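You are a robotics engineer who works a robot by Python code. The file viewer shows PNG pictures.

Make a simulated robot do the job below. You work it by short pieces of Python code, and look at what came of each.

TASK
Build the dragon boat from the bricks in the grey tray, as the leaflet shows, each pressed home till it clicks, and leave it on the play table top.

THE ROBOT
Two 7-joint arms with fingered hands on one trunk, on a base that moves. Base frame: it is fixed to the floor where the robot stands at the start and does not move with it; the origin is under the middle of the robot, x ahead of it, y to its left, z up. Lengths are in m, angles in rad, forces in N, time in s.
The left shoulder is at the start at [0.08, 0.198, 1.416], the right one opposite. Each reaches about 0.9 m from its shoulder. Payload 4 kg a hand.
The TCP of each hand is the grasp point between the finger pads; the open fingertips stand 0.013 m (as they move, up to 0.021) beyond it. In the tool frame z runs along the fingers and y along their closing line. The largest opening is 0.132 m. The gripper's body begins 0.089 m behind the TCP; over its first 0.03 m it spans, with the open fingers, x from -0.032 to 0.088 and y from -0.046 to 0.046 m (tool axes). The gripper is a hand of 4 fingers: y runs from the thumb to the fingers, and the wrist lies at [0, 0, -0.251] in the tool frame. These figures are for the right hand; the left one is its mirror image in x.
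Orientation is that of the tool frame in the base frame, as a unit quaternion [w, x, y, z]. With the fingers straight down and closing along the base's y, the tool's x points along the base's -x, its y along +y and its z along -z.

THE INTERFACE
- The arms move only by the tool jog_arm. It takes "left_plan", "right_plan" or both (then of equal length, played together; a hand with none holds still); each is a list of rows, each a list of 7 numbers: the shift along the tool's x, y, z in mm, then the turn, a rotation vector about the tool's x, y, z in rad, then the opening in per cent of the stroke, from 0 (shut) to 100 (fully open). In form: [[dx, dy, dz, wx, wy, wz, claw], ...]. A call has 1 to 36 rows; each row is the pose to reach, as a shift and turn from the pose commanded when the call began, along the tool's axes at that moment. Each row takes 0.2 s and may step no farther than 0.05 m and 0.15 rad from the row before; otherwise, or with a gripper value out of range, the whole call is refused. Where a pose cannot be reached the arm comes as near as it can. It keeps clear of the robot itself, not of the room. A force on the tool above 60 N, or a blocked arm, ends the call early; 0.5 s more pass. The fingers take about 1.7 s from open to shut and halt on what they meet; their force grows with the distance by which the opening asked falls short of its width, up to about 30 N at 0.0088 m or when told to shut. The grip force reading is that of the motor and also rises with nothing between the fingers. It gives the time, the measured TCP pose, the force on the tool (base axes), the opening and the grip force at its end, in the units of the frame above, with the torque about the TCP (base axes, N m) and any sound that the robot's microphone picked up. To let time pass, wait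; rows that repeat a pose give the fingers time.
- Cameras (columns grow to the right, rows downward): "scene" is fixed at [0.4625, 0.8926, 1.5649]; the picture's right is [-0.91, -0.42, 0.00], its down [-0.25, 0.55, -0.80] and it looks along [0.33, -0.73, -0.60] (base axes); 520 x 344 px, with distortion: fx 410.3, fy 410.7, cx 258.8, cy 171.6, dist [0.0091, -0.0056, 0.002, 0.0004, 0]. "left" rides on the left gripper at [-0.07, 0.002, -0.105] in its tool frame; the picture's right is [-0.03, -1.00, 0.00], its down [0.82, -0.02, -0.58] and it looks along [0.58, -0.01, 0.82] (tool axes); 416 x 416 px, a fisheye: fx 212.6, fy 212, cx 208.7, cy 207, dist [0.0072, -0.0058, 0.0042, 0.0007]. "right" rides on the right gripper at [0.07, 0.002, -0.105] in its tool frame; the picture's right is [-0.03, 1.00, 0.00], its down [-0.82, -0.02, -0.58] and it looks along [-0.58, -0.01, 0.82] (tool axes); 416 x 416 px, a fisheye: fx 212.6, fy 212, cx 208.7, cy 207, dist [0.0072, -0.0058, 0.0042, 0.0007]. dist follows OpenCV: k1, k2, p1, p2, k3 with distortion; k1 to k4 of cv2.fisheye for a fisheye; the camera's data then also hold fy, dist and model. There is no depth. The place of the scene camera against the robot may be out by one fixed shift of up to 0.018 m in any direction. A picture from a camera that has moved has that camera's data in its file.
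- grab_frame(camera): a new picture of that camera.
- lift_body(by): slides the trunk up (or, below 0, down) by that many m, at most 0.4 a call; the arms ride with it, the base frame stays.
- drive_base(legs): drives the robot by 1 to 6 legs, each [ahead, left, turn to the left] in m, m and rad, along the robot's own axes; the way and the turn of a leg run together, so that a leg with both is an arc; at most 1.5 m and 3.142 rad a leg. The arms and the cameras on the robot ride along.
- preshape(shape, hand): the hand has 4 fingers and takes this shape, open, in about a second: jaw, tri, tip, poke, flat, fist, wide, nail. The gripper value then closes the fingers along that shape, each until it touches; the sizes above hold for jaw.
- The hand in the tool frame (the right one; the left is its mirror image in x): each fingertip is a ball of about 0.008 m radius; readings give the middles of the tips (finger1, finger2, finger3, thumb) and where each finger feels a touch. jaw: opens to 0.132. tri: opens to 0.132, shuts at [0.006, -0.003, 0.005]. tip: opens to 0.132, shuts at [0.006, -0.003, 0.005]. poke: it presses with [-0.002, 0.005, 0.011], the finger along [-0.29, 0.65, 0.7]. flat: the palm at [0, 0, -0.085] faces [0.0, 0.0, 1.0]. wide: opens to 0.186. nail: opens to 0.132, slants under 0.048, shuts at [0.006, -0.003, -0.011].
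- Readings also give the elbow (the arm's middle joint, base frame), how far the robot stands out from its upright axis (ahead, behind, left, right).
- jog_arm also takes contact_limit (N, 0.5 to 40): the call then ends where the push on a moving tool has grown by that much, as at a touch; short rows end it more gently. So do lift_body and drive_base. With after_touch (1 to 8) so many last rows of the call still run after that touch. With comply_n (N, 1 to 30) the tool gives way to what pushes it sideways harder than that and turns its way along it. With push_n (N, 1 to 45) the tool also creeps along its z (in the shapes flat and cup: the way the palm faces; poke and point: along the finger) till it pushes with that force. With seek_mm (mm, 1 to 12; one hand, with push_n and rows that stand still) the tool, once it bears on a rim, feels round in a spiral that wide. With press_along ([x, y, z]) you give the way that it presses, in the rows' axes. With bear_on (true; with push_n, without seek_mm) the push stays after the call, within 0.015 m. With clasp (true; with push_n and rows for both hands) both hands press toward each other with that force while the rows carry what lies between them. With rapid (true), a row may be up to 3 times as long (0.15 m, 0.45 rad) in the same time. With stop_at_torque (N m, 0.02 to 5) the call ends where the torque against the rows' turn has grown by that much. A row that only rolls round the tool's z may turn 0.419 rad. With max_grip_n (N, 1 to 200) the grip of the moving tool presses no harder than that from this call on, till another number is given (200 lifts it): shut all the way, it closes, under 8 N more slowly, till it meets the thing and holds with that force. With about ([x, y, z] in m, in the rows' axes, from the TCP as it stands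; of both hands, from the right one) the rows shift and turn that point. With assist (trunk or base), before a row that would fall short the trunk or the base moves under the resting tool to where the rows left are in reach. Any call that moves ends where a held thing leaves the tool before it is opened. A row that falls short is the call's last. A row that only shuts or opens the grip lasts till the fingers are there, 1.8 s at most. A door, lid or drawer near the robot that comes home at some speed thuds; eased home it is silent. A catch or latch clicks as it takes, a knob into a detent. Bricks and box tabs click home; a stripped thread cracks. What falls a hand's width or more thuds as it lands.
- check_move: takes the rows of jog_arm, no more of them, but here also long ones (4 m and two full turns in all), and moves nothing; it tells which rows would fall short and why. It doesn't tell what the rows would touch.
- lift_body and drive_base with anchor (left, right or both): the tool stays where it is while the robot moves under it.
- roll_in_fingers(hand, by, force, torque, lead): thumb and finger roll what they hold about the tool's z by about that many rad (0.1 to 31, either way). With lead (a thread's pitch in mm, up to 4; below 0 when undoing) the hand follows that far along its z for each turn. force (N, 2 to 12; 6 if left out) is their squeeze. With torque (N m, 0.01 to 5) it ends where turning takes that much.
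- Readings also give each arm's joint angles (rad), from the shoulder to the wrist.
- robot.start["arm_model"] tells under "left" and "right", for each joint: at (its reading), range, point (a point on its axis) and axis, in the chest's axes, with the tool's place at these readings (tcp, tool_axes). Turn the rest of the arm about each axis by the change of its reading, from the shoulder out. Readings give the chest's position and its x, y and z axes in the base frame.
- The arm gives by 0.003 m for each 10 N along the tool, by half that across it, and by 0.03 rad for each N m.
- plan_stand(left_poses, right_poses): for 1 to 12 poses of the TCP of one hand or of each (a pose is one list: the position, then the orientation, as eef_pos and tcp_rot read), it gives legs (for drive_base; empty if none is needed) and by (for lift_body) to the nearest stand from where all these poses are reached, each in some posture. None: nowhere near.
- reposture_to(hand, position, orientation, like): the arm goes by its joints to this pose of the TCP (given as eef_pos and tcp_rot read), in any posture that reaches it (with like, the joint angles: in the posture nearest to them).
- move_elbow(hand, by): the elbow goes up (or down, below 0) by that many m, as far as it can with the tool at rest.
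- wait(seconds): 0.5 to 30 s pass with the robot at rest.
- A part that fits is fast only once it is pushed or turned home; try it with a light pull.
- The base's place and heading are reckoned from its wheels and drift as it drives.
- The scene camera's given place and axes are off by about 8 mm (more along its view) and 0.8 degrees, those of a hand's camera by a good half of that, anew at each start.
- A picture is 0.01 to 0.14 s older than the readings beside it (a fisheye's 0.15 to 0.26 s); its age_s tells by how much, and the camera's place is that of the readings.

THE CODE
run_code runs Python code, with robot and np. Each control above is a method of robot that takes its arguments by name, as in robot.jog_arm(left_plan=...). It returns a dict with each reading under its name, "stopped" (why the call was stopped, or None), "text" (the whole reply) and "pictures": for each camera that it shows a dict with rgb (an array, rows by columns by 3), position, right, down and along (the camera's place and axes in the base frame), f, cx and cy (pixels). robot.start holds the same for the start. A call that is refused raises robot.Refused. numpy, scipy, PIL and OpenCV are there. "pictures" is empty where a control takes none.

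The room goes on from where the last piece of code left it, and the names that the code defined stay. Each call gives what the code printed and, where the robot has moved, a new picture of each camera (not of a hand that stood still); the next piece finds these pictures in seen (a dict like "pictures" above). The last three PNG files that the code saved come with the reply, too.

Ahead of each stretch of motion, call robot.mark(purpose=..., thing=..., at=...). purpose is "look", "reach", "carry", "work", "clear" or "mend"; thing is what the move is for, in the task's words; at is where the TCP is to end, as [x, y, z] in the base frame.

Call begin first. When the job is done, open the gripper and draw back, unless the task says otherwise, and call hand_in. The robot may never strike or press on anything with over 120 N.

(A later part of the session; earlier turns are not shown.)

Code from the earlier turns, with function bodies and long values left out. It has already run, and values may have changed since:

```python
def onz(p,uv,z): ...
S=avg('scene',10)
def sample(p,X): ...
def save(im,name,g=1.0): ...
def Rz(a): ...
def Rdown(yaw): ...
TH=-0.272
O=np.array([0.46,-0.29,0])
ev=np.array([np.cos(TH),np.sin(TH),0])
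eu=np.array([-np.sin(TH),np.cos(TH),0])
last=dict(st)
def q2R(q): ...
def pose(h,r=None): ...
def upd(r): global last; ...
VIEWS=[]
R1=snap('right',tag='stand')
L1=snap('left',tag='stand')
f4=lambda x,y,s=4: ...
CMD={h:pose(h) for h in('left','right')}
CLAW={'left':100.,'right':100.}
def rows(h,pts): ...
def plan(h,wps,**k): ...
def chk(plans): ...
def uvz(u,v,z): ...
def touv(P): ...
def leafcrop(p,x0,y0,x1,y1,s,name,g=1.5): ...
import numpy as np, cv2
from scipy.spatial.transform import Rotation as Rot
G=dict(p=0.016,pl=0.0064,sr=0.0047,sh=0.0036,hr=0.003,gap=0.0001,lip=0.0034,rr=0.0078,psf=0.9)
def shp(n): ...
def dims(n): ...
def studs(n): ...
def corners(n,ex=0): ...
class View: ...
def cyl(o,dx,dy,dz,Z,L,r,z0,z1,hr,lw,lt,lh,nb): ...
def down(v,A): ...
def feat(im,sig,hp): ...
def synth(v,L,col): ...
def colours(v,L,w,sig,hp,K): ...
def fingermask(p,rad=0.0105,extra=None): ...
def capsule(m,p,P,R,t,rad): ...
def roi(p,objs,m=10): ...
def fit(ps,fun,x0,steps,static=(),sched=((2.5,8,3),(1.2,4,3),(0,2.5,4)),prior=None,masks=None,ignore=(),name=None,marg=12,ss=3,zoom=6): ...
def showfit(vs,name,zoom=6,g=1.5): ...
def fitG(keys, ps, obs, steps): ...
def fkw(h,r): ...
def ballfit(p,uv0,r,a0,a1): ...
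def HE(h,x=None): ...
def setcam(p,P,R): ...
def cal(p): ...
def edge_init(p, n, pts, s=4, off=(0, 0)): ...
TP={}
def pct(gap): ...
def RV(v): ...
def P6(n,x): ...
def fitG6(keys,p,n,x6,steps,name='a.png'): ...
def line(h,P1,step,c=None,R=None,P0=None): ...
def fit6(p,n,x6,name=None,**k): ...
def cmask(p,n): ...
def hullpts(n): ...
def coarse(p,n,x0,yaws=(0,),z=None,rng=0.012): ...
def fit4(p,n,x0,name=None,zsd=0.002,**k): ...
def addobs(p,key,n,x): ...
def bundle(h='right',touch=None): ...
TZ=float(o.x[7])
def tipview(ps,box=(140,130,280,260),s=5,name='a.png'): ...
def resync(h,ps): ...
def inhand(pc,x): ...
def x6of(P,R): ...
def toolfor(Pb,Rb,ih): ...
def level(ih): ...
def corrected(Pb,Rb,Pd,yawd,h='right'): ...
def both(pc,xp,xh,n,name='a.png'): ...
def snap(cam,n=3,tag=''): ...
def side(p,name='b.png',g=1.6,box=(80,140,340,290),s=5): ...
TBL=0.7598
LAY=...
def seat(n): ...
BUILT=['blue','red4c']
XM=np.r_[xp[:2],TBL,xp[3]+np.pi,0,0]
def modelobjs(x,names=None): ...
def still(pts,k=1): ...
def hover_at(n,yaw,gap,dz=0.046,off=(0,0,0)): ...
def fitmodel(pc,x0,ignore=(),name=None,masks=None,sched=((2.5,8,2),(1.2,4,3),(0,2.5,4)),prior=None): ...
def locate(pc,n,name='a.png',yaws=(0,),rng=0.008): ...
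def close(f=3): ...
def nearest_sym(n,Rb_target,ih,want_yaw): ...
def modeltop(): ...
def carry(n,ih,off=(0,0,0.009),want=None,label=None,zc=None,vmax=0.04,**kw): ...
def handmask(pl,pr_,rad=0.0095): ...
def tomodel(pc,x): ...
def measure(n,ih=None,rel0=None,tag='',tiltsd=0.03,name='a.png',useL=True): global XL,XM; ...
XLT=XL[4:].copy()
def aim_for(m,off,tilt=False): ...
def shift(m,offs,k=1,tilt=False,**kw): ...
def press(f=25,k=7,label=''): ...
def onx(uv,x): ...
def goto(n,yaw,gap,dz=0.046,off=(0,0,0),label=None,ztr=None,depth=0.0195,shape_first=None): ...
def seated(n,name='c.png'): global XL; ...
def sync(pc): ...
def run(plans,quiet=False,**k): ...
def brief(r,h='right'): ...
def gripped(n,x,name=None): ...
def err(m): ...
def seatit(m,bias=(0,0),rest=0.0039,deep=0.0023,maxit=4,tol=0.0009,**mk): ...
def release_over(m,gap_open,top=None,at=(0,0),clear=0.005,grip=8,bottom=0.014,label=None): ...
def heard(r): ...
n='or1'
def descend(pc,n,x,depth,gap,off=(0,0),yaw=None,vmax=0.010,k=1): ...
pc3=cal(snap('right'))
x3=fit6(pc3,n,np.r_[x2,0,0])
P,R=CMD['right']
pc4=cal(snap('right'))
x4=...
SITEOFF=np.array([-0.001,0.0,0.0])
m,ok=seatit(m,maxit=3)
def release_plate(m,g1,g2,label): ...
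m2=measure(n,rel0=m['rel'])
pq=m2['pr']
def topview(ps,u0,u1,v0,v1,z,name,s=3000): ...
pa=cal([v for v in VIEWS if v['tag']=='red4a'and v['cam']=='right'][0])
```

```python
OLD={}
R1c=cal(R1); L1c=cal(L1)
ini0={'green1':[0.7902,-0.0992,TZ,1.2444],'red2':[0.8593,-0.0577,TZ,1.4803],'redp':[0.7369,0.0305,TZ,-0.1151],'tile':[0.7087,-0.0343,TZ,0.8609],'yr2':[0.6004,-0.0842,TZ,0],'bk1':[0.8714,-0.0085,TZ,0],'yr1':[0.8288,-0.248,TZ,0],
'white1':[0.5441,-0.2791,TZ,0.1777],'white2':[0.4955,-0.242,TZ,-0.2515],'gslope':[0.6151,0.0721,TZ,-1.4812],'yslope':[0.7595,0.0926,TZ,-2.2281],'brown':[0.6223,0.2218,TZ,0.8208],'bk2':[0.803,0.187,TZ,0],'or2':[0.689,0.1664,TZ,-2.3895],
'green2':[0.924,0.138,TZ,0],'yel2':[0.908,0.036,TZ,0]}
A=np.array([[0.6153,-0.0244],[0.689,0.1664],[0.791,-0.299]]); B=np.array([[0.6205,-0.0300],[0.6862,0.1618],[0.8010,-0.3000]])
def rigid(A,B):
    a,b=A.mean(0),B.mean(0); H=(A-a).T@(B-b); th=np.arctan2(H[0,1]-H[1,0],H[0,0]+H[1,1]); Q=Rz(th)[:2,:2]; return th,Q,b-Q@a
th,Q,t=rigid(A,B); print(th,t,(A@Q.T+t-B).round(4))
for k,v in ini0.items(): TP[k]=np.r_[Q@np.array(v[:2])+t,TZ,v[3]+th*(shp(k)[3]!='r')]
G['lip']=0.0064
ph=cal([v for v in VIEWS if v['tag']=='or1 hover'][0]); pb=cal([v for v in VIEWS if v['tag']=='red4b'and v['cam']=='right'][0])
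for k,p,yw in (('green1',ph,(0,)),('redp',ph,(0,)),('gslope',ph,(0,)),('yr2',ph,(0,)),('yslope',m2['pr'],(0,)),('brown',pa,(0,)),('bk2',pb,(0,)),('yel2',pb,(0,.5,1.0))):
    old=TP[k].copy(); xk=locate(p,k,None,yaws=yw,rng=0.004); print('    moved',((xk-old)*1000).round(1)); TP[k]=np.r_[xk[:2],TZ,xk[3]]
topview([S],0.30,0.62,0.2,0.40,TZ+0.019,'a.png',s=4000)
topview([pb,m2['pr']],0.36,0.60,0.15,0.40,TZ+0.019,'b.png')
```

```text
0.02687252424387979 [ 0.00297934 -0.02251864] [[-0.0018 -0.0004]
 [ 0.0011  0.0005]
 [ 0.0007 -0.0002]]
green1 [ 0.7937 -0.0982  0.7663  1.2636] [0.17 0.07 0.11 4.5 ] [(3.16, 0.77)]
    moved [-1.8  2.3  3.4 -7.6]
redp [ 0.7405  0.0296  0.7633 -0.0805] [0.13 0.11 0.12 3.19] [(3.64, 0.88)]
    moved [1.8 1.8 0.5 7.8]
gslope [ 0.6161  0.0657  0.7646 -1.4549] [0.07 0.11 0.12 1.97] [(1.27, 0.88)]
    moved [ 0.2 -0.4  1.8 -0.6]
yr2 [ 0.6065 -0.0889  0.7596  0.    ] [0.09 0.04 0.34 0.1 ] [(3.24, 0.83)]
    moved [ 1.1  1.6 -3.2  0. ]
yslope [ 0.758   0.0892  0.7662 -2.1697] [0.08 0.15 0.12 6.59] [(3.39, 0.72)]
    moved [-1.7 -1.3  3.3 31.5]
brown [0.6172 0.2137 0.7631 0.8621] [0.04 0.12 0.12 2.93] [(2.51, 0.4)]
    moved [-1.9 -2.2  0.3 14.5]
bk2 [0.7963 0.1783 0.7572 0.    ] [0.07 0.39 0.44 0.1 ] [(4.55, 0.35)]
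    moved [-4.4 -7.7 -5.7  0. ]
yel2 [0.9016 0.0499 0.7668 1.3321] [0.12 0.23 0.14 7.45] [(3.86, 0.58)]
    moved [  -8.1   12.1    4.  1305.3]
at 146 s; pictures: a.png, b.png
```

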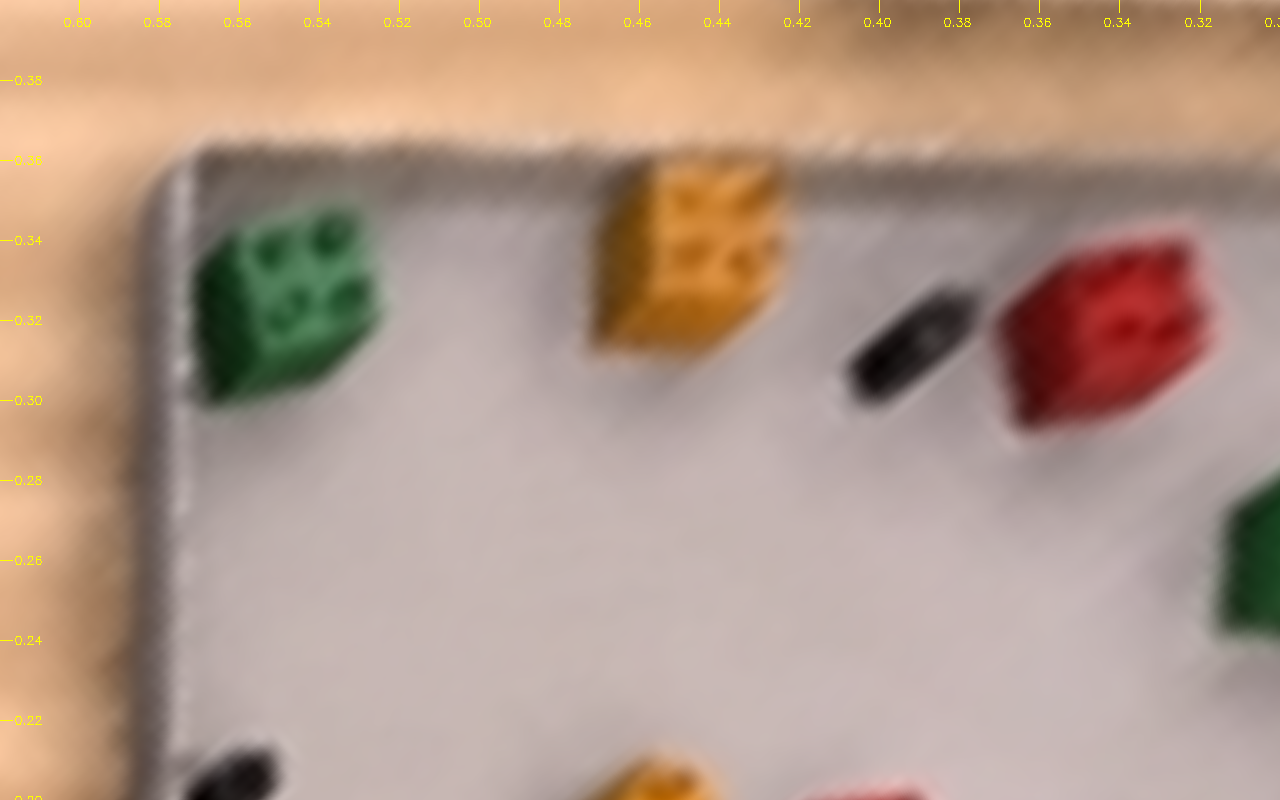

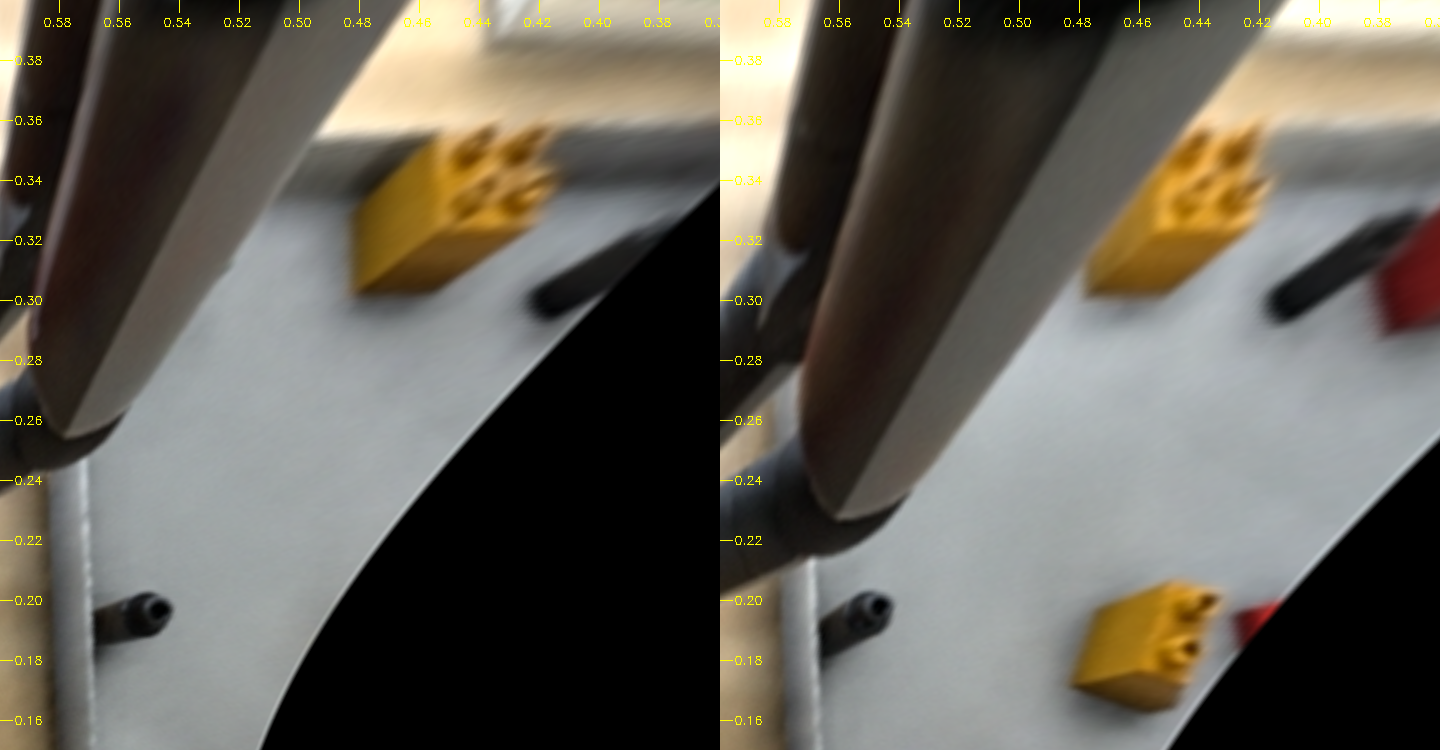

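```python
TP['yel2']=np.r_[uvz(0.436,0.339,TZ),TH+0.0]; TP['bk2']=np.r_[uvz(0.5505,0.196,TZ),0]; TP['green2']=np.r_[uvz(0.541,0.322,TZ),TH+0.27]
TP['or2']=np.array([0.6862,0.1618,TZ,-2.356])
RIM=[uvz(-0.004,0.005,0),uvz(0.5575,-0.010,0),uvz(0.5675,0.361,0),uvz(0.006,0.376,0)]
LEFT=[k for k in LAY if k not in BUILT]
def finger_spheres(gap,xs=(0.018,-0.018),yc=0):
    yt=gap/2+0.008; th=np.radians(np.interp(gap,[0,0.03,0.06,0.076],[53,46,42,39])); out=[]
    for x in xs:
        for sg in(1,-1):
            t=np.array([x,yt,0.005]); ax=np.array([0,np.sin(th),-np.cos(th)]); j=t+0.022*ax; mj=np.array([x,yt+np.interp(gap,[0,0.03,0.076],[0.032,0.025,0.016]),-0.042])
            L=[(t+ax*s,0.0086) for s in np.linspace(0,0.018,5)]+[(j+(mj-j)*s,0.0108+0.001*s) for s in np.linspace(0,1,6)]
            nl=t-ax*0.00635+0.0084*np.array([0,np.cos(th),np.sin(th)]); L+=[(nl+[dx,0,0],0.0003) for dx in(-.005,0,.005)]
            out+=[(c*[1,sg,1]+[0,yc,0],r_) for c,r_ in L]
    return np.array([c for c,_ in out]),np.array([r_ for _,r_ in out])
def dist_part(n,P,R,X):
    a,b,h=dims(n); q=(X-P)@R
    if shp(n)[3]=='r': d=np.hypot(np.maximum(np.hypot(q[:,0],q[:,1])-0.008,0),np.maximum(q[:,2]-h,0))
    else: d=np.linalg.norm(np.maximum(np.abs(q-[0,0,h/2])-[a,b,h/2],0),axis=1)
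    for sx,sy in studs(n): d=np.minimum(d,np.hypot(np.maximum(np.hypot(q[:,0]-sx,q[:,1]-sy)-0.0047,0),np.maximum(np.abs(q[:,2]-h-0.002)-0.0024,0)))
    return d
def clearance(n,yaw,gap,depth,off=(0,0),xs=(0.018,-0.018),yc=0,k=3):
    R=Rdown(yaw); P=np.r_[TP[n][:2],TZ]-R@np.array([off[0],off[1],depth]); C,rad=finger_spheres(gap,xs,yc); X=C@R.T+P; res={}
    for m_ in LAY:
        if m_ in BUILT or m_==n: continue
        res[m_]=(dist_part(m_,np.r_[TP[m_][:2],TZ],Rz(TP[m_][3]),X)-rad).min()
    for i in range(4):
        a,b=RIM[i],RIM[(i+1)%4]; d=(b-a)/np.linalg.norm(b-a); nrm=np.array([d[1],-d[0],0]); s=(X-a)@nrm
        s=np.where(s>0,s,np.minimum(s+0.003,0)); res['rim%d'%i]=(np.hypot(s,np.maximum(X[:,2]-TZ-0.015,0))-rad).min()
    return [(a,round(float(b)*1000,1)) for a,b in sorted(res.items(),key=lambda t:t[1])[:k]]
print((np.mean(RIM,0)-RIM[0])@np.array([eu[1],-eu[0],0]))
for yaw in (-0.785,0.785):
    for g in (0.072,0.067):
        print(yaw,g,clearance('or2',yaw,g,0.015))
for k in ('red2','green1','white1','white2','brown','green2','yel2','tile','redp','yslope','gslope'):
    for j in range(2):
        y=(TP[k][3]+j*np.pi/2-TH+np.pi/2)%np.pi-np.pi/2+TH
        print(k,round(y,2),clearance(k,y,0.042,0.019 if k not in('tile','redp') else 0.015,xs=(0,)))
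for k in ('bk1','bk2','yr1','yr2'):
    print(k,[(round(y,1),clearance(k,y,0.028,0.019,xs=(0,),k=1)[0]) for y in np.arange(-1.8,1.4,0.4)])
```

```text
0.17799999999999996
-0.785 0.072 [('rim1', 2.3), ('gslope', 23.6), ('bk2', 38.6)]
-0.785 0.067 [('rim1', 2.9), ('gslope', 25.6), ('bk2', 40.0)]
0.785 0.072 [('brown', 2.7), ('rim1', 11.7), ('yslope', 16.6)]
0.785 0.067 [('brown', 4.5), ('rim1', 12.5), ('yslope', 18.7)]
red2 -1.63 [('rim2', -0.2), ('green1', 24.6), ('bk1', 37.9)]
red2 -0.06 [('bk1', -3.0), ('rim2', 25.4), ('yel2', 35.0)]
green1 1.26 [('red2', 31.7), ('tile', 39.2), ('rim2', 45.7)]
green1 -0.31 [('red2', 31.1), ('bk1', 64.4), ('tile', 68.2)]
white1 0.2 [('rim3', -6.1), ('white2', 13.7), ('rim0', 57.4)]
white1 -1.37 [('rim3', 7.1), ('white2', 15.7), ('rim0', 37.4)]
white2 -0.22 [('rim3', 6.1), ('rim0', 19.9), ('white1', 29.1)]
white2 -1.8 [('rim0', -8.5), ('white1', 4.3), ('rim3', 43.1)]
brown 0.86 [('rim0', -8.6), ('rim1', 7.3), ('or2', 11.9)]
brown -0.71 [('rim1', -5.6), ('rim0', 2.4), ('or2', 44.3)]
green2 -0.0 [('rim1', -8.6), ('rim2', 21.7), ('yel2', 36.8)]
green2 -1.57 [('rim2', -0.9), ('rim1', 9.2), ('bk2', 67.5)]
yel2 -0.27 [('bk1', 3.6), ('rim2', 16.1), ('red2', 30.8)]
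yel2 -1.84 [('rim2', -8.1), ('bk1', 37.7), ('green2', 77.0)]
tile 0.89 [('green1', 28.5), ('redp', 35.2), ('gslope', 57.7)]
tile -0.68 [('redp', 14.3), ('yr2', 60.6), ('yslope', 62.5)]
redp -0.08 [('yslope', -2.7), ('tile', 15.4), ('or2', 63.2)]
redp -1.65 [('yslope', 32.1), ('tile', 39.1), ('gslope', 51.6)]
yslope 0.97 [('or2', 24.5), ('redp', 26.0), ('gslope', 84.7)]
yslope -0.6 [('redp', 11.1), ('bk2', 45.4), ('or2', 56.5)]
gslope -1.45 [('rim0', 12.9), ('or2', 47.0), ('redp', 56.0)]
gslope 0.12 [('rim0', 36.0), ('or2', 51.9), ('brown', 71.3)]
bk1 [(np.float64(-1.8), ('rim2', 4.1)), (np.float64(-1.4), ('rim2', 5.5)), (np.float64(-1.0), ('yel2', 2.2)), (np.float64(-0.6), ('yel2', -3.3)), (np.float64(-0.2), ('red2', -4.7)), (np.float64(0.2), ('red2', -3.1)), (np.float64(0.6), ('red2', 6.6)), (np.float64(1.0), ('rim2', 4.9))]
bk2 [(np.float64(-1.8), ('rim1', 3.6)), (np.float64(-1.4), ('rim1', -5.5)), (np.float64(-1.0), ('rim1', -8.1)), (np.float64(-0.6), ('rim1', -3.5)), (np.float64(-0.2), ('rim1', -2.2)), (np.float64(0.2), ('rim1', -4.3)), (np.float64(0.6), ('rim1', -8.6)), (np.float64(1.0), ('rim1', -3.7))]
yr1 [(np.float64(-1.8), ('rim2', -8.6)), (np.float64(-1.4), ('rim2', -8.6)), (np.float64(-1.0), ('rim2', -5.7)), (np.float64(-0.6), ('rim2', 2.2)), (np.float64(-0.2), ('rim2', 9.7)), (np.float64(0.2), ('rim2', 0.1)), (np.float64(0.6), ('rim2', -6.5)), (np.float64(1.0), ('rim2', -8.6))]
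yr2 [(np.float64(-1.8), ('rim0', 41.6)), (np.float64(-1.4), ('rim0', 44.7)), (np.float64(-1.0), ('tile', 52.5)), (np.float64(-0.6), ('tile', 57.8)), (np.float64(-0.2), ('tile', 69.5)), (np.float64(0.2), ('rim0', 62.6)), (np.float64(0.6), ('rim0', 50.8)), (np.float64(1.0), ('rim0', 43.5))]
at 146 s; pictures: none, as the robot has not moved
```

```python
n='or2'; CMD['right']=(CMD['right'][0]+[0.001,0,0.0],CMD['right'][1])
pc=goto(n,-0.785,0.070,dz=0.044,label='orange 4x4 plate',depth=0.015)
seated('or1',None); x=locate(pc,n); TP[n]=x; print((inhand(pc,x)[0]*1000).round(1))
for k in ('brown','bk2','yslope','gslope'):
    old=TP[k].copy()
    try: xk=locate(pc,k,None,rng=0.004); print('    moved',((xk-old)*1000).round(1))
    except Exception as ex: print(ex)
topview([pc],0.40,0.62,-0.03,0.24,TZ+0.015,'b.png',s=3500)
```

```text
t 148.0 pos [0.6854 0.1606 0.8065] aim-meas [0.8 1.2 0.3] rot [-3. -3. -1.] F [-0.3, -0.5, -0.4] mean [0.18, 0.31, -0.21] gap 0.0692 grip 0.1 
   | stops so far: 1
or1 side check: along -0.17 mm, up -0.14 mm, pitch 0 mrad [(4.31, 0.62)] [(3.72, 0.66)] model moved [-0.1 -0.3  0.9 -1.5]
or2 [ 0.6841  0.1618  0.7629 -2.3564] [0.02 0.03 0.06 0.59] [(2.92, 0.75)]
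[ 1.2 -0.2 43.6]
brown [0.6155 0.2148 0.7654 0.8671] [0.05 0.04 0.23 2.78] [(2.28, 0.46)]
    moved [-1.8  1.1  2.6  5. ]
bk2 [0.7967 0.1876 0.7628 0.    ] [8.94 8.94 2.   0.1 ] []
    moved [0. 0. 0. 0.]
yslope [ 0.7559  0.0861  0.7634 -2.1706] [0.09 0.1  0.11 3.27] [(2.53, 0.83)]
    moved [-2.1 -3.1  0.6 -0.9]
gslope [ 0.6208  0.0669  0.7629 -1.4335] [ 1.12  1.31  1.66 70.89] [(2.87, 0.15)]
    moved [ 4.7  1.2  0.1 21.4]
at 148 s; pictures: scene, right, left, a.png, b.png
```

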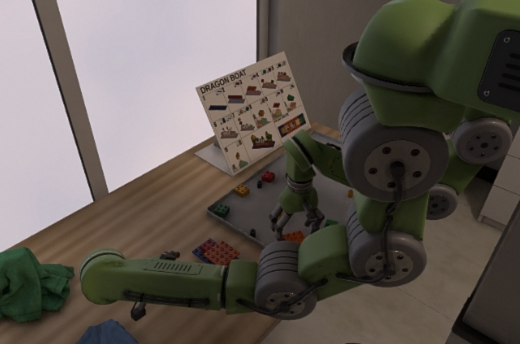

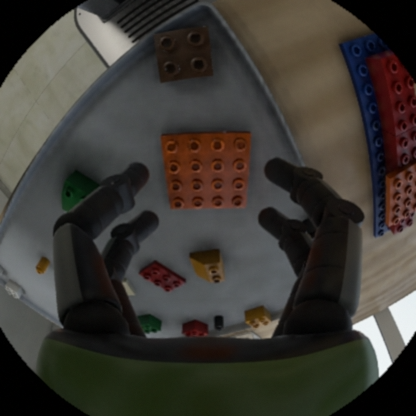

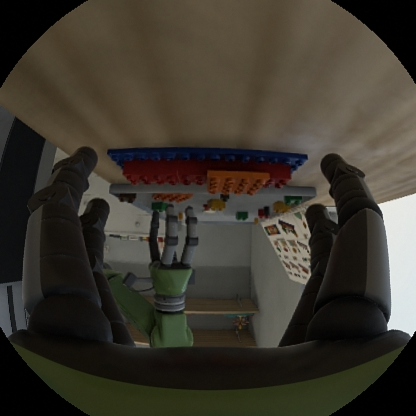

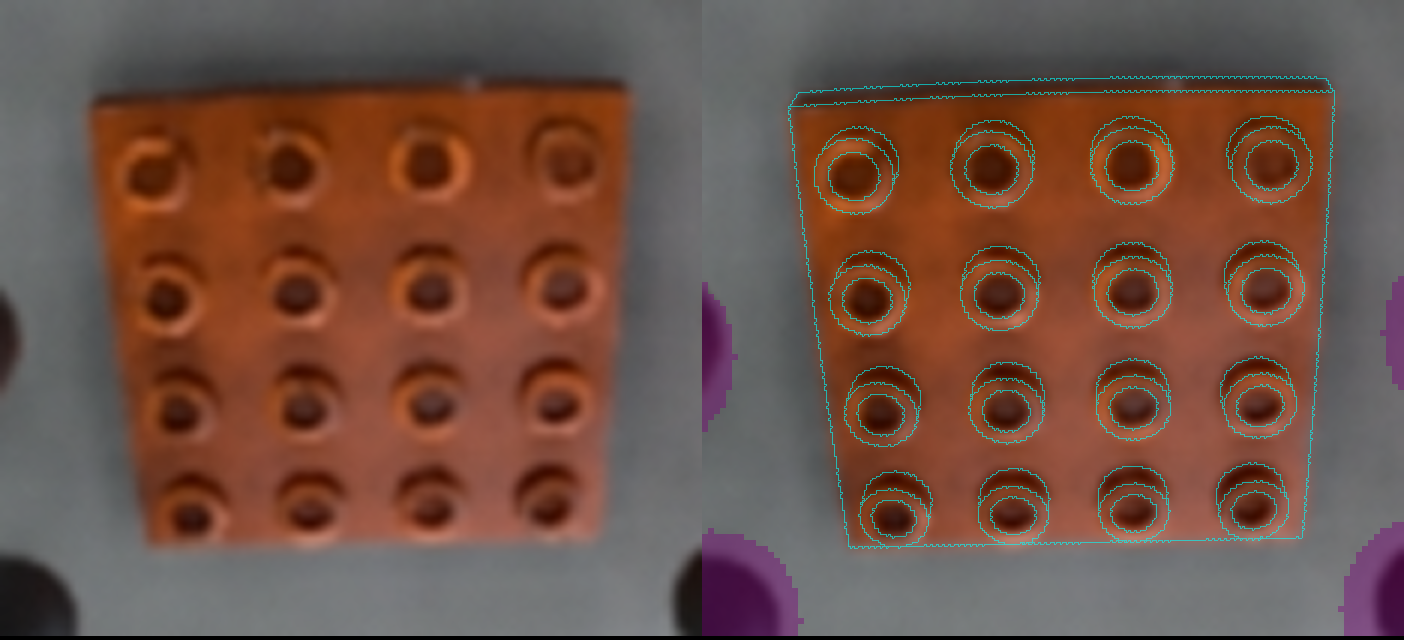

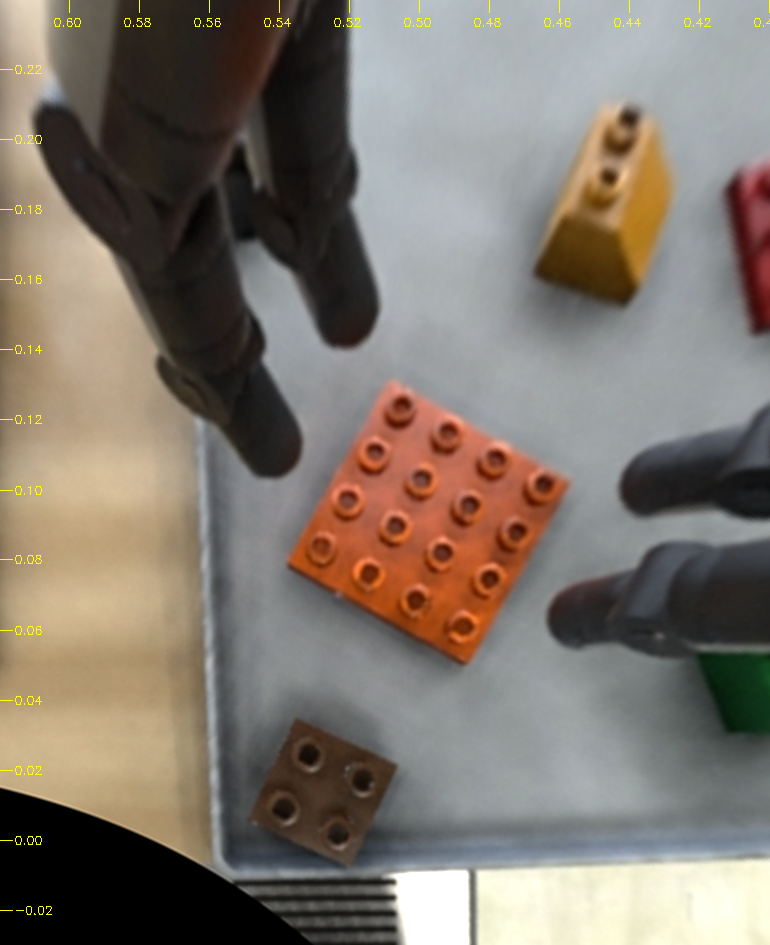

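```python
TP['yslope']=np.array([0.7559,0.0861,TZ,-2.1706]); TP['brown']=np.array([0.6155,0.2140,TZ,0.867])
r=descend(pc,n,x,0.0153,0.070,k=2,vmax=0.008)
pc2=cal(snap('right')); x2=fit4(pc2,n,x); t=inhand(pc2,x2)[0]; print((t*1000).round(1))
assert abs(t[1])<0.002 and abs(t[0])<0.002 and np.linalg.norm(r['right_mean force'])<4
P,R=CMD['right']; P=P-[0,0,max(0,t[2]-0.015)+0.0007]; g=pct(0.044)
r=run({'right':[(P,R,pct(0.064)),(P,R,pct(0.057)),(P,R,pct(0.050)),(P,R,g),(P,R,g)]},max_grip_n=4.5); print(r['right_fingertips'])
pc3=cal(snap('right')); x3=fit6(pc3,n,np.r_[x2,0,0]); print((inhand(pc3,x3)[0]*1000).round(1))
robot.mark(purpose='carry',thing='orange 4x4 plate',at=list(map(float,uvz(0.668,0.133,0.80))))
r=run({'right':still(plan('right',[(P+[0,0,0.012],R,g)],vmax=0.004),1)})
pc4=cal(snap('right')); x4=fit6(pc4,n,x3+[0,0,0.006,0,0,0],'a.png'); print((inhand(pc4,x4)[0]*1000).round(1))
```

```text
t 149.7 pos [0.6826 0.1595 0.7798] aim-meas [ 2.2  2.8 -1.4] rot [ 1. -3.  8.] F [0.0, 0.7, -0.8] mean [0.34, -0.07, 0.07] gap 0.0693 grip 0.1 
   | stops so far: 1
or2 [ 0.6853  0.1615  0.7637 -2.356 ] [0.02 0.03 0.05 0.52] [(3.4, 0.74)]
[-1.4  2.9 15.8]
Traceback (most recent call last):
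  File "code85", line 5, in <module>
    assert abs(t[1])<0.002 and abs(t[0])<0.002 and np.linalg.norm(r['right_mean force'])<4
           ^^^^^^^^^^^^^^^^^^^^^^^^^^^^^^^^^^^^^^^^^^^^^^^^^^^^^^^^^^^^^^^^^^^^^^^^^^^^^^^
AssertionError
at 150 s; pictures: scene, right
```

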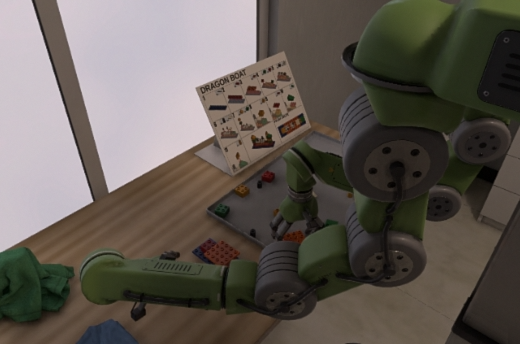

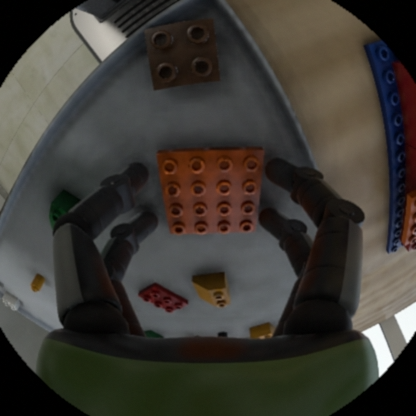

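```python
P,R=CMD['right']; P1=P+R@np.array([-0.0011,0.0022,0]); P=P1-[0,0,0.0014]; g=pct(0.044)
r=run({'right':[(P1,R,pct(0.070)),(P,R,pct(0.064)),(P,R,pct(0.057)),(P,R,pct(0.050)),(P,R,g),(P,R,g)]},max_grip_n=4.5); print(r['right_fingertips'])
pc3=cal(snap('right')); x3=fit6(pc3,n,np.r_[x2,0,0]); print((inhand(pc3,x3)[0]*1000).round(1))
robot.mark(purpose='carry',thing='orange 4x4 plate',at=list(map(float,uvz(0.668,0.133,0.80))))
r=run({'right':still(plan('right',[(P+[0,0,0.012],R,g)],vmax=0.004),1)})
pc4=cal(snap('right')); x4=fit6(pc4,n,x3+[0,0,0.006,0,0,0],'a.png'); print((inhand(pc4,x4)[0]*1000).round(1))
```

```text
t 151.8 pos [0.6843 0.1629 0.7795] aim-meas [ 2.9  0.2 -2.5] rot [-1. -2.  8.] F [-0.3, 0.0, 4.1] mean [-0.55, -0.06, 3.71] gap 0.0556 grip 4.1 
   | right_touch: [[0.018, 0.0308, 0.0097], [-0.0179, 0.0312, 0.0095], [-0.0182, -0.0324, 0.0092], [0.0174, -0.0322, 0.01]]
   | stops so far: 1
[[0.0185, 0.0353, 0.0051], [-0.0176, 0.0349, 0.0043], [-0.0182, -0.0364, 0.0057], [0.0175, -0.0351, 0.0047]]
or2 [ 6.8490e-01  1.6290e-01  7.6310e-01 -2.3569e+00 -2.1000e-03 -9.5000e-03] [0.03 0.03 0.06 0.66 1.27 1.42] [(3.37, 0.73)]
[-0.2  0.  16.3]
t 153.1 pos [0.6841 0.1623 0.7919] aim-meas [ 3.1  0.8 -2.9] rot [ 1. -3.  8.] F [-0.7, 0.9, 0.0] mean None gap 0.0462 grip 4.5 
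   | right_touch: [[0.0216, 0.0262, 0.0125], [-0.02, 0.0313, 0.0133], [-0.0171, -0.032, 0.013], [0.0206, -0.0275, 0.0107]]
   | stops so far: 1
or2 [ 0.6836  0.1606  0.7711 -2.3548 -0.0416 -0.0635] [0.04 0.04 0.07 0.73 1.72 1.76] [(2.82, 0.7)]
[-0.8 -0.7 21. ]
at 153 s; pictures: scene, right, a.png
```

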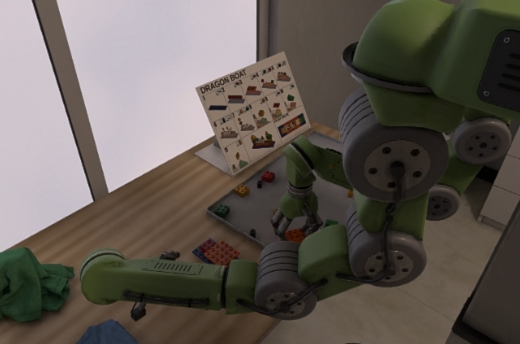

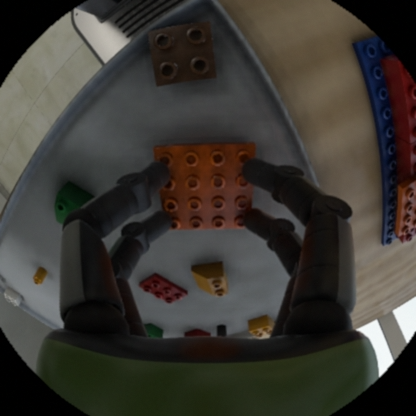

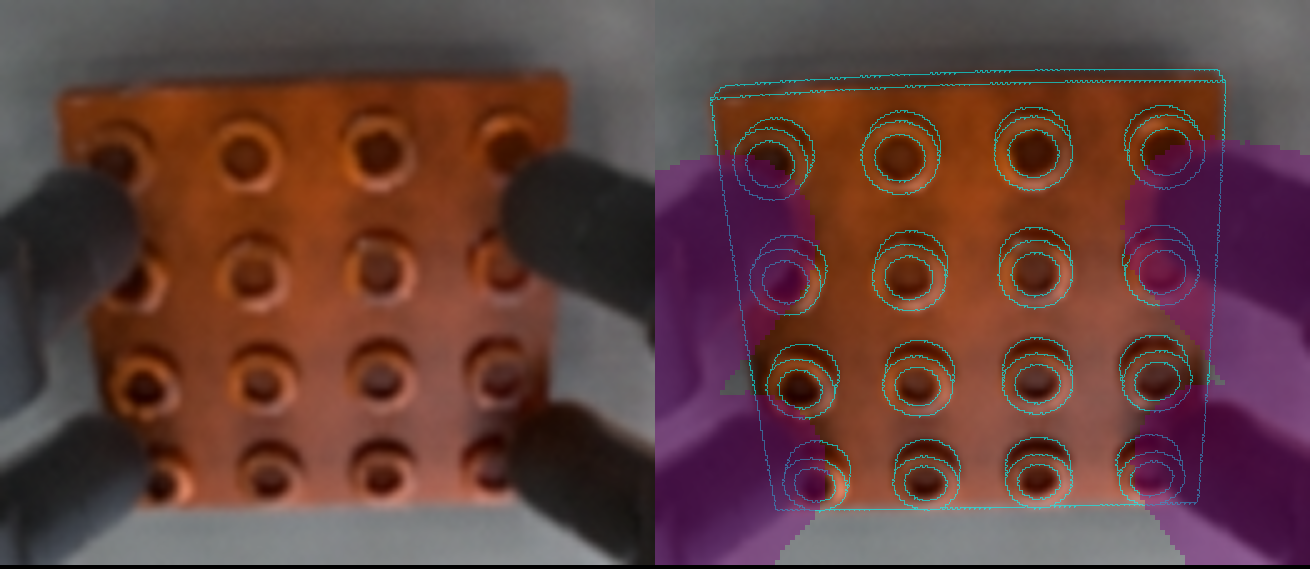

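```python
r=upd(robot.wait(seconds=1.0)); brief(r); print(r['right_fingertips'])
pc5=cal(snap('right')); x5=fit6(pc5,n,x4,'a.png'); print((inhand(pc5,x5)[0]*1000).round(1))
```

```text
t 154.1 pos [0.6844 0.1619 0.792 ] aim-meas [ 2.8  1.2 -3. ] rot [ 1. -3.  8.] F [0.3, -0.1, -0.7] mean [0.22, -0.27, -0.17] gap 0.0462 grip 4.6 
   | right_touch: [[0.023, 0.0268, 0.0134], [-0.0203, 0.0315, 0.013], [-0.0174, -0.0318, 0.0132], [0.0199, -0.0269, 0.0127]]
   | stops so far: 1
[[0.0177, 0.0275, 0.0038], [-0.0185, 0.0312, 0.0049], [-0.0184, -0.033, 0.0053], [0.0175, -0.0292, 0.0037]]
or2 [ 0.684   0.1602  0.771  -2.354  -0.0451 -0.0675] [0.04 0.04 0.07 0.75 1.64 1.77] [(2.61, 0.7)]
[-0.9 -0.7 21.2]
at 154 s; pictures: scene, a.png
```

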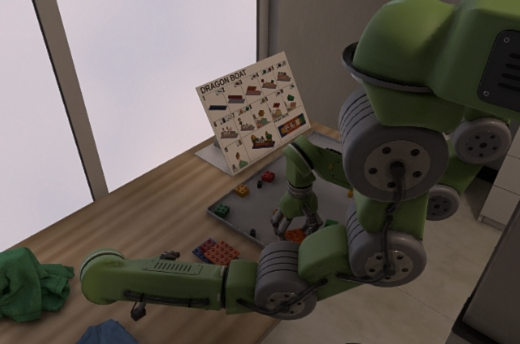

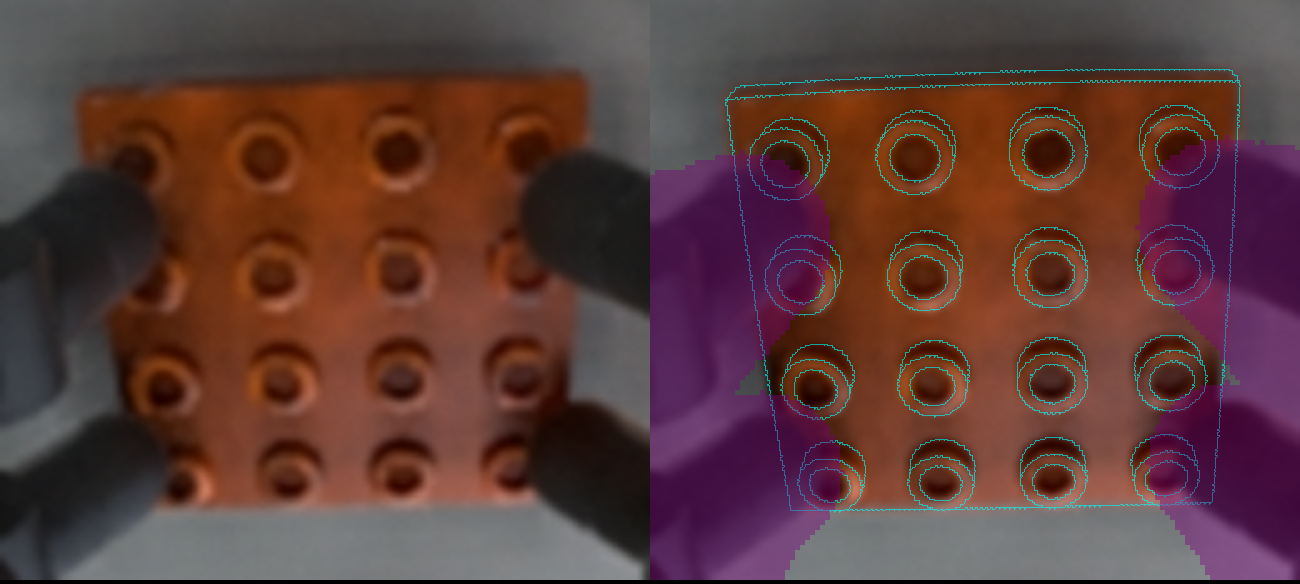

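```python
def carry(n,ih,off=(0,0,0.009),want=None,label=None,zc=None,vmax=0.04,tilt=False,**kw):
    _,Pm,Rm=P6('m',np.r_[XM[:2],TBL,XM[3],0,0]); want=TH if want is None else want
    if shp(n)[3]=='r': ih=(ih[0],Rdown(want).T@Rm)
    ih=nearest_sym(n,Rm,ih,want)
    Pt,Rt=toolfor(Pm+Rm@(seat(n)+np.array(off)),Rm,ih if tilt else level(ih)); Pt=Pt+SITEOFF
    P0,R0=CMD['right']; c=CLAW['right']
    z0=TZ+0.0236+0.02+ih[0][2]; z1=max(z0,modeltop()+0.015+ih[0][2],Pt[2]+0.02) if zc is None else zc
    d=Pt-P0; d[2]=0; d/=np.linalg.norm(d)
    wp=[(np.r_[P0[:2],z0+0.008],R0,c),(np.r_[(Pt-d*0.06)[:2],z1+0.003],Rt,c),(np.r_[Pt[:2],z1],Rt,c),(Pt,Rt,c)]
    pr=still(plan('right',wp,blend=0.02,vmax=vmax),3)
    rr=robot.check_move(right_plan=rows('right',pr))
    if 'every row' not in rr['text']: print(rr['text']); raise RuntimeError('reach')
    robot.mark(purpose='carry',thing=label or n,at=list(map(float,Pt-[0,0,off[2]])))
    return run({'right':pr},**kw),ih
def brief(r,h='right'):
    P,R=pose(h,r); mf=r.get(h+'_mean force')
    print('t',r['clock'],'pos',P,'aim-meas',((CMD[h][0]-P)*1000).round(1),'rot',(Rot.from_matrix(CMD[h][1]@R.T).as_rotvec()*1000).round(0),'F',r[h+'_force'],'mean',mf,'gap',r[h+'_finger_gap'],'grip',r[h+'_finger_force'],'STOPPED %s'%r['stopped'] if r['stopped'] else '')
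    known=('clock','left_','right_','trunk travel','robot x','stands out','chest ','left joints','right joints','stops so far')
    for l in r['text'].split('\n'):
        if (not l.startswith(known)) or 'touch' in l: print('   |',l)
CMD['right']=(CMD['right'][0]+[-0.0015,-0.0005,0.002],CMD['right'][1])
r,ih=carry(n,inhand(pc5,x5),off=(0.004,0,0.011),label='orange 4x4 plate',vmax=0.026,tilt=True)
m=measure(n,ih,tiltsd=0.08)
```

```text
t 155.7 pos [0.7047 0.2063 0.8387] aim-meas [ 57.  111.7 -21.2] rot [ 19.  41. 291.] F [-0.3, -0.2, 0.4] mean None gap 0.0433 grip 0.0 STOPPED stopped in row 6 (right hand): the held thing left the tool; the commanded pose is now the measured one
   | stopped in row 6 (right hand): the held thing left the tool; the commanded pose is now the measured one
model R [ 7.9470e-01  3.0460e-01  7.5740e-01  2.8688e+00 -1.5000e-03  5.0000e-04] [(4.86, 0.12)] L-R mm [-0.3  1.9  2.   0.5] [(3.81, 0.68)]
or2 off seat mm: right only [ 32.01 119.    40.85] [-312.   34.  -64.]  both [ 31.24 119.12  38.91] yaw,tilt mrad [-307.   42.  -33.] sd [ 0.25  0.21  0.47  6.38 15.52 13.68] [(3.51, 0.03), (10.54, 0.09)]
   in hand [ 2.7 -0.4 16.5]
at 156 s; pictures: scene, right, a.png
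```

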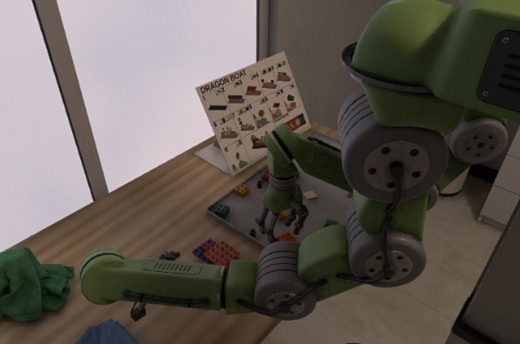

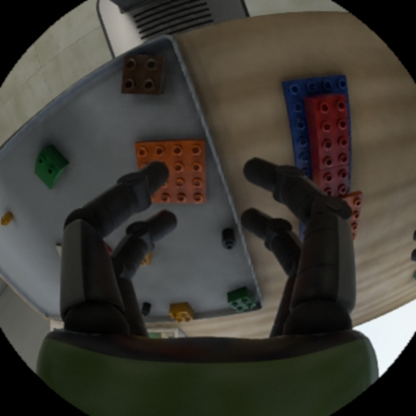

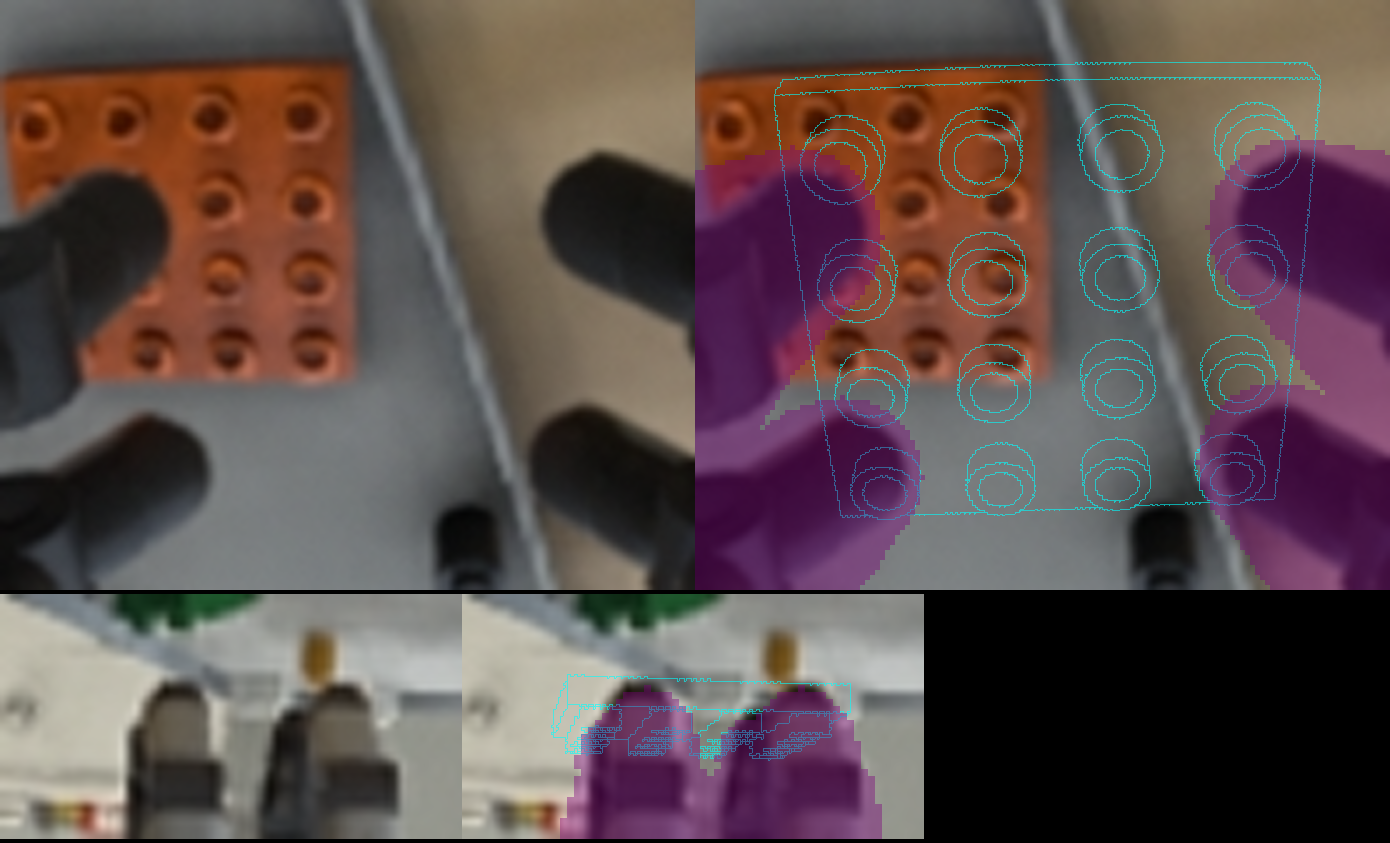

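```python
XM=m2['xr'].copy(); XL=np.r_[XM[:3]+[-0.0012,0.0005,-0.001],XM[3]+0.002,XLT]
P,R=pose('right'); ym=np.arctan2(-R[1,0],-R[0,0]); CMD['right']=(P,R); CLAW['right']=pct(0.044); print(ym)
pc=cal(snap('right')); c=onz(pc,[(171,171)],TZ+0.0064)[0]; TP[n]=np.r_[c[:2],TZ,ym]
x=locate(pc,n); TP[n]=x; print(touv(x[:3]),x[3]-TH)
for k in ('bk2','green2','yel2','brown'):
    old=TP[k].copy(); xk=locate(pc,k,None,rng=0.004); print('    moved',((xk-old)*1000).round(1))
RIM[1]+=eu*0.001; RIM[2]+=eu*0.001
for yaw in (x[3],x[3]+np.pi/2):
    for g in (0.070,0.066): print(yaw,g,clearance(n,yaw,g,0.015))
topview([pc],0.40,0.62,-0.03,0.39,TZ+0.015,'b.png',s=3000)
```

```text
-0.5742519620284021
or2 [ 0.6946  0.1706  0.7641 -0.5947] [0.04 0.05 0.12 1.  ] [(3.0, 0.71)]
[0.50668682 0.10221519 0.76412958] -0.3226587126463494
bk2 [ 0.7744  0.2074  0.7626 -0.    ] [1.37 1.41 1.82 0.1 ] [(1.32, 0.24)]
    moved [-22.3  19.8  -0.2  -0. ]
green2 [0.9148 0.1235 0.7588 1.5715] [0.14 0.13 0.14 7.01] [(4.47, 0.59)]
    moved [-7.0000e-01 -2.1100e+01 -4.0000e+00  1.5735e+03]
yel2 [0.8913 0.0237 0.764  1.2732] [0.22 0.19 0.2  9.3 ] [(4.38, 0.58)]
    moved [-1.2300e+01 -1.5200e+01  1.2000e+00  1.5452e+03]
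brown [0.6109 0.2089 0.7635 0.8176] [0.07 0.07 0.26 3.18] [(2.14, 0.35)]
    moved [ -4.6  -5.1   0.6 -49.4]
-0.5946587126463494 0.07 [('rim1', -5.2), ('gslope', 36.0), ('bk2', 40.5)]
-0.5946587126463494 0.066 [('rim1', -3.7), ('gslope', 37.7), ('bk2', 41.0)]
0.9761376141485472 0.07 [('brown', 8.5), ('rim1', 11.0), ('yslope', 15.7)]
0.9761376141485472 0.066 [('brown', 10.1), ('rim1', 11.4), ('yslope', 17.3)]
at 156 s; pictures: a.png, b.png
```

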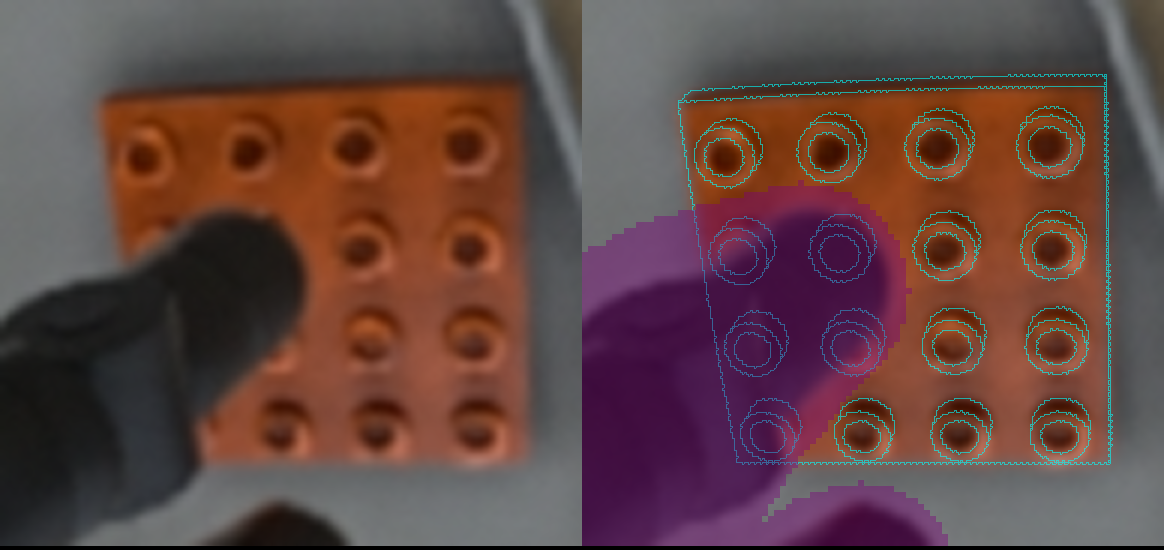

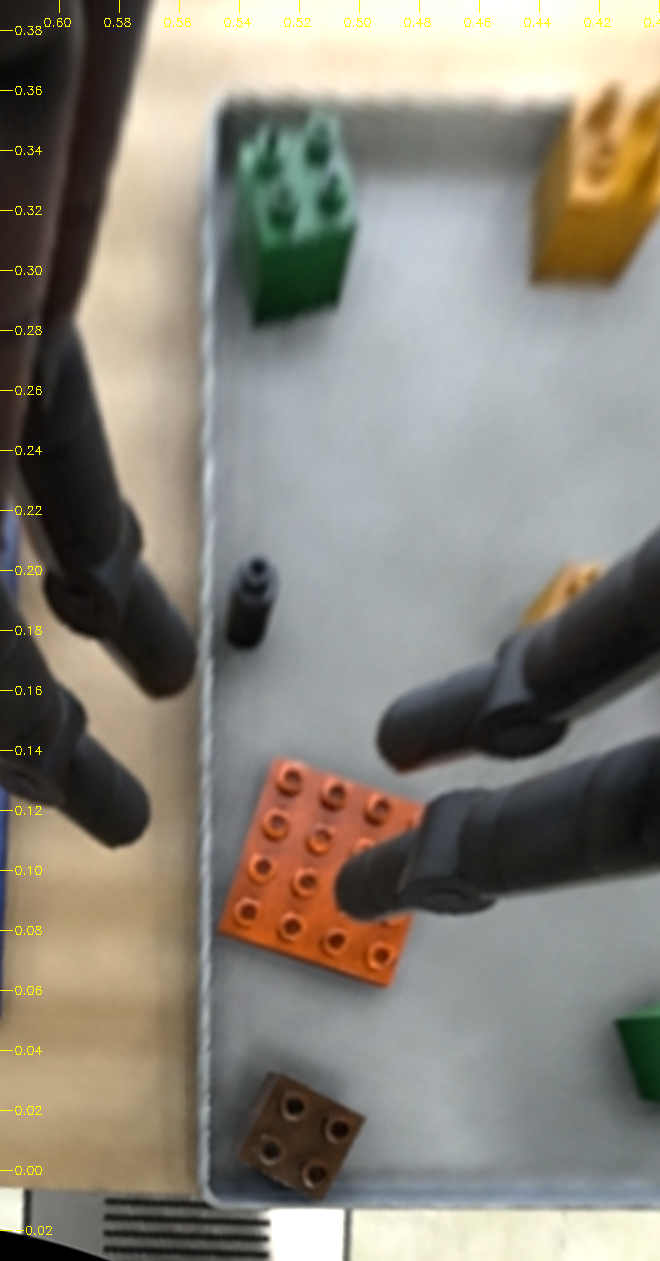

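```python
TP[n]=np.r_[x[:3]+eu*0.009,x[3]+0.03]; TP[n][2]=TZ
P0,R0=CMD['right']; Ph,Rh,g=hover_at(n,TP[n][3]+np.pi/2,0.070,0.046)
pr=still(plan('right',[(Ph+[0,0,0.018],Rh,g),(Ph,Rh,g)],blend=0.015),3)
print(robot.check_move(right_plan=rows('right',pr))['text'])
robot.mark(purpose='mend',thing='orange 4x4 plate',at=list(map(float,np.r_[Ph[:2],TZ+0.015])))
r=run({'right':pr}); pc=cal(snap('right',3,'or2 hover2')); x=locate(pc,n,rng=0.012); TP[n]=x; print(touv(x[:3]),(inhand(pc,x)[0]*1000).round(1))
print(clearance(n,x[3]+np.pi/2,0.070,0.015))
topview([pc],0.40,0.62,-0.03,0.24,TZ+0.015,'b.png',s=3000)
```

```text
every row is in reach
right fingertips at the last pose, as now bent (base frame): [[0.664, 0.179, 0.803], [0.682, 0.21, 0.803], [0.732, 0.179, 0.803], [0.714, 0.148, 0.803]]
t 159.5 pos [0.6984 0.1779 0.8075] aim-meas [-1.4  1.4  1.3] rot [3. 4. 0.] F [0.0, 0.0, 0.5] mean [0.21, 0.18, -0.6] gap 0.0692 grip 0.0 
or2 [ 0.7032  0.1815  0.7628 -0.5455] [0.02 0.03 0.06 0.58] [(2.46, 0.76)]
[0.51948961 0.10763466 0.76283615] [-4.  -1.9 44.6]
[('rim1', 2.1), ('brown', 9.3), ('yslope', 20.0)]
at 160 s; pictures: scene, right, a.png, b.png
```

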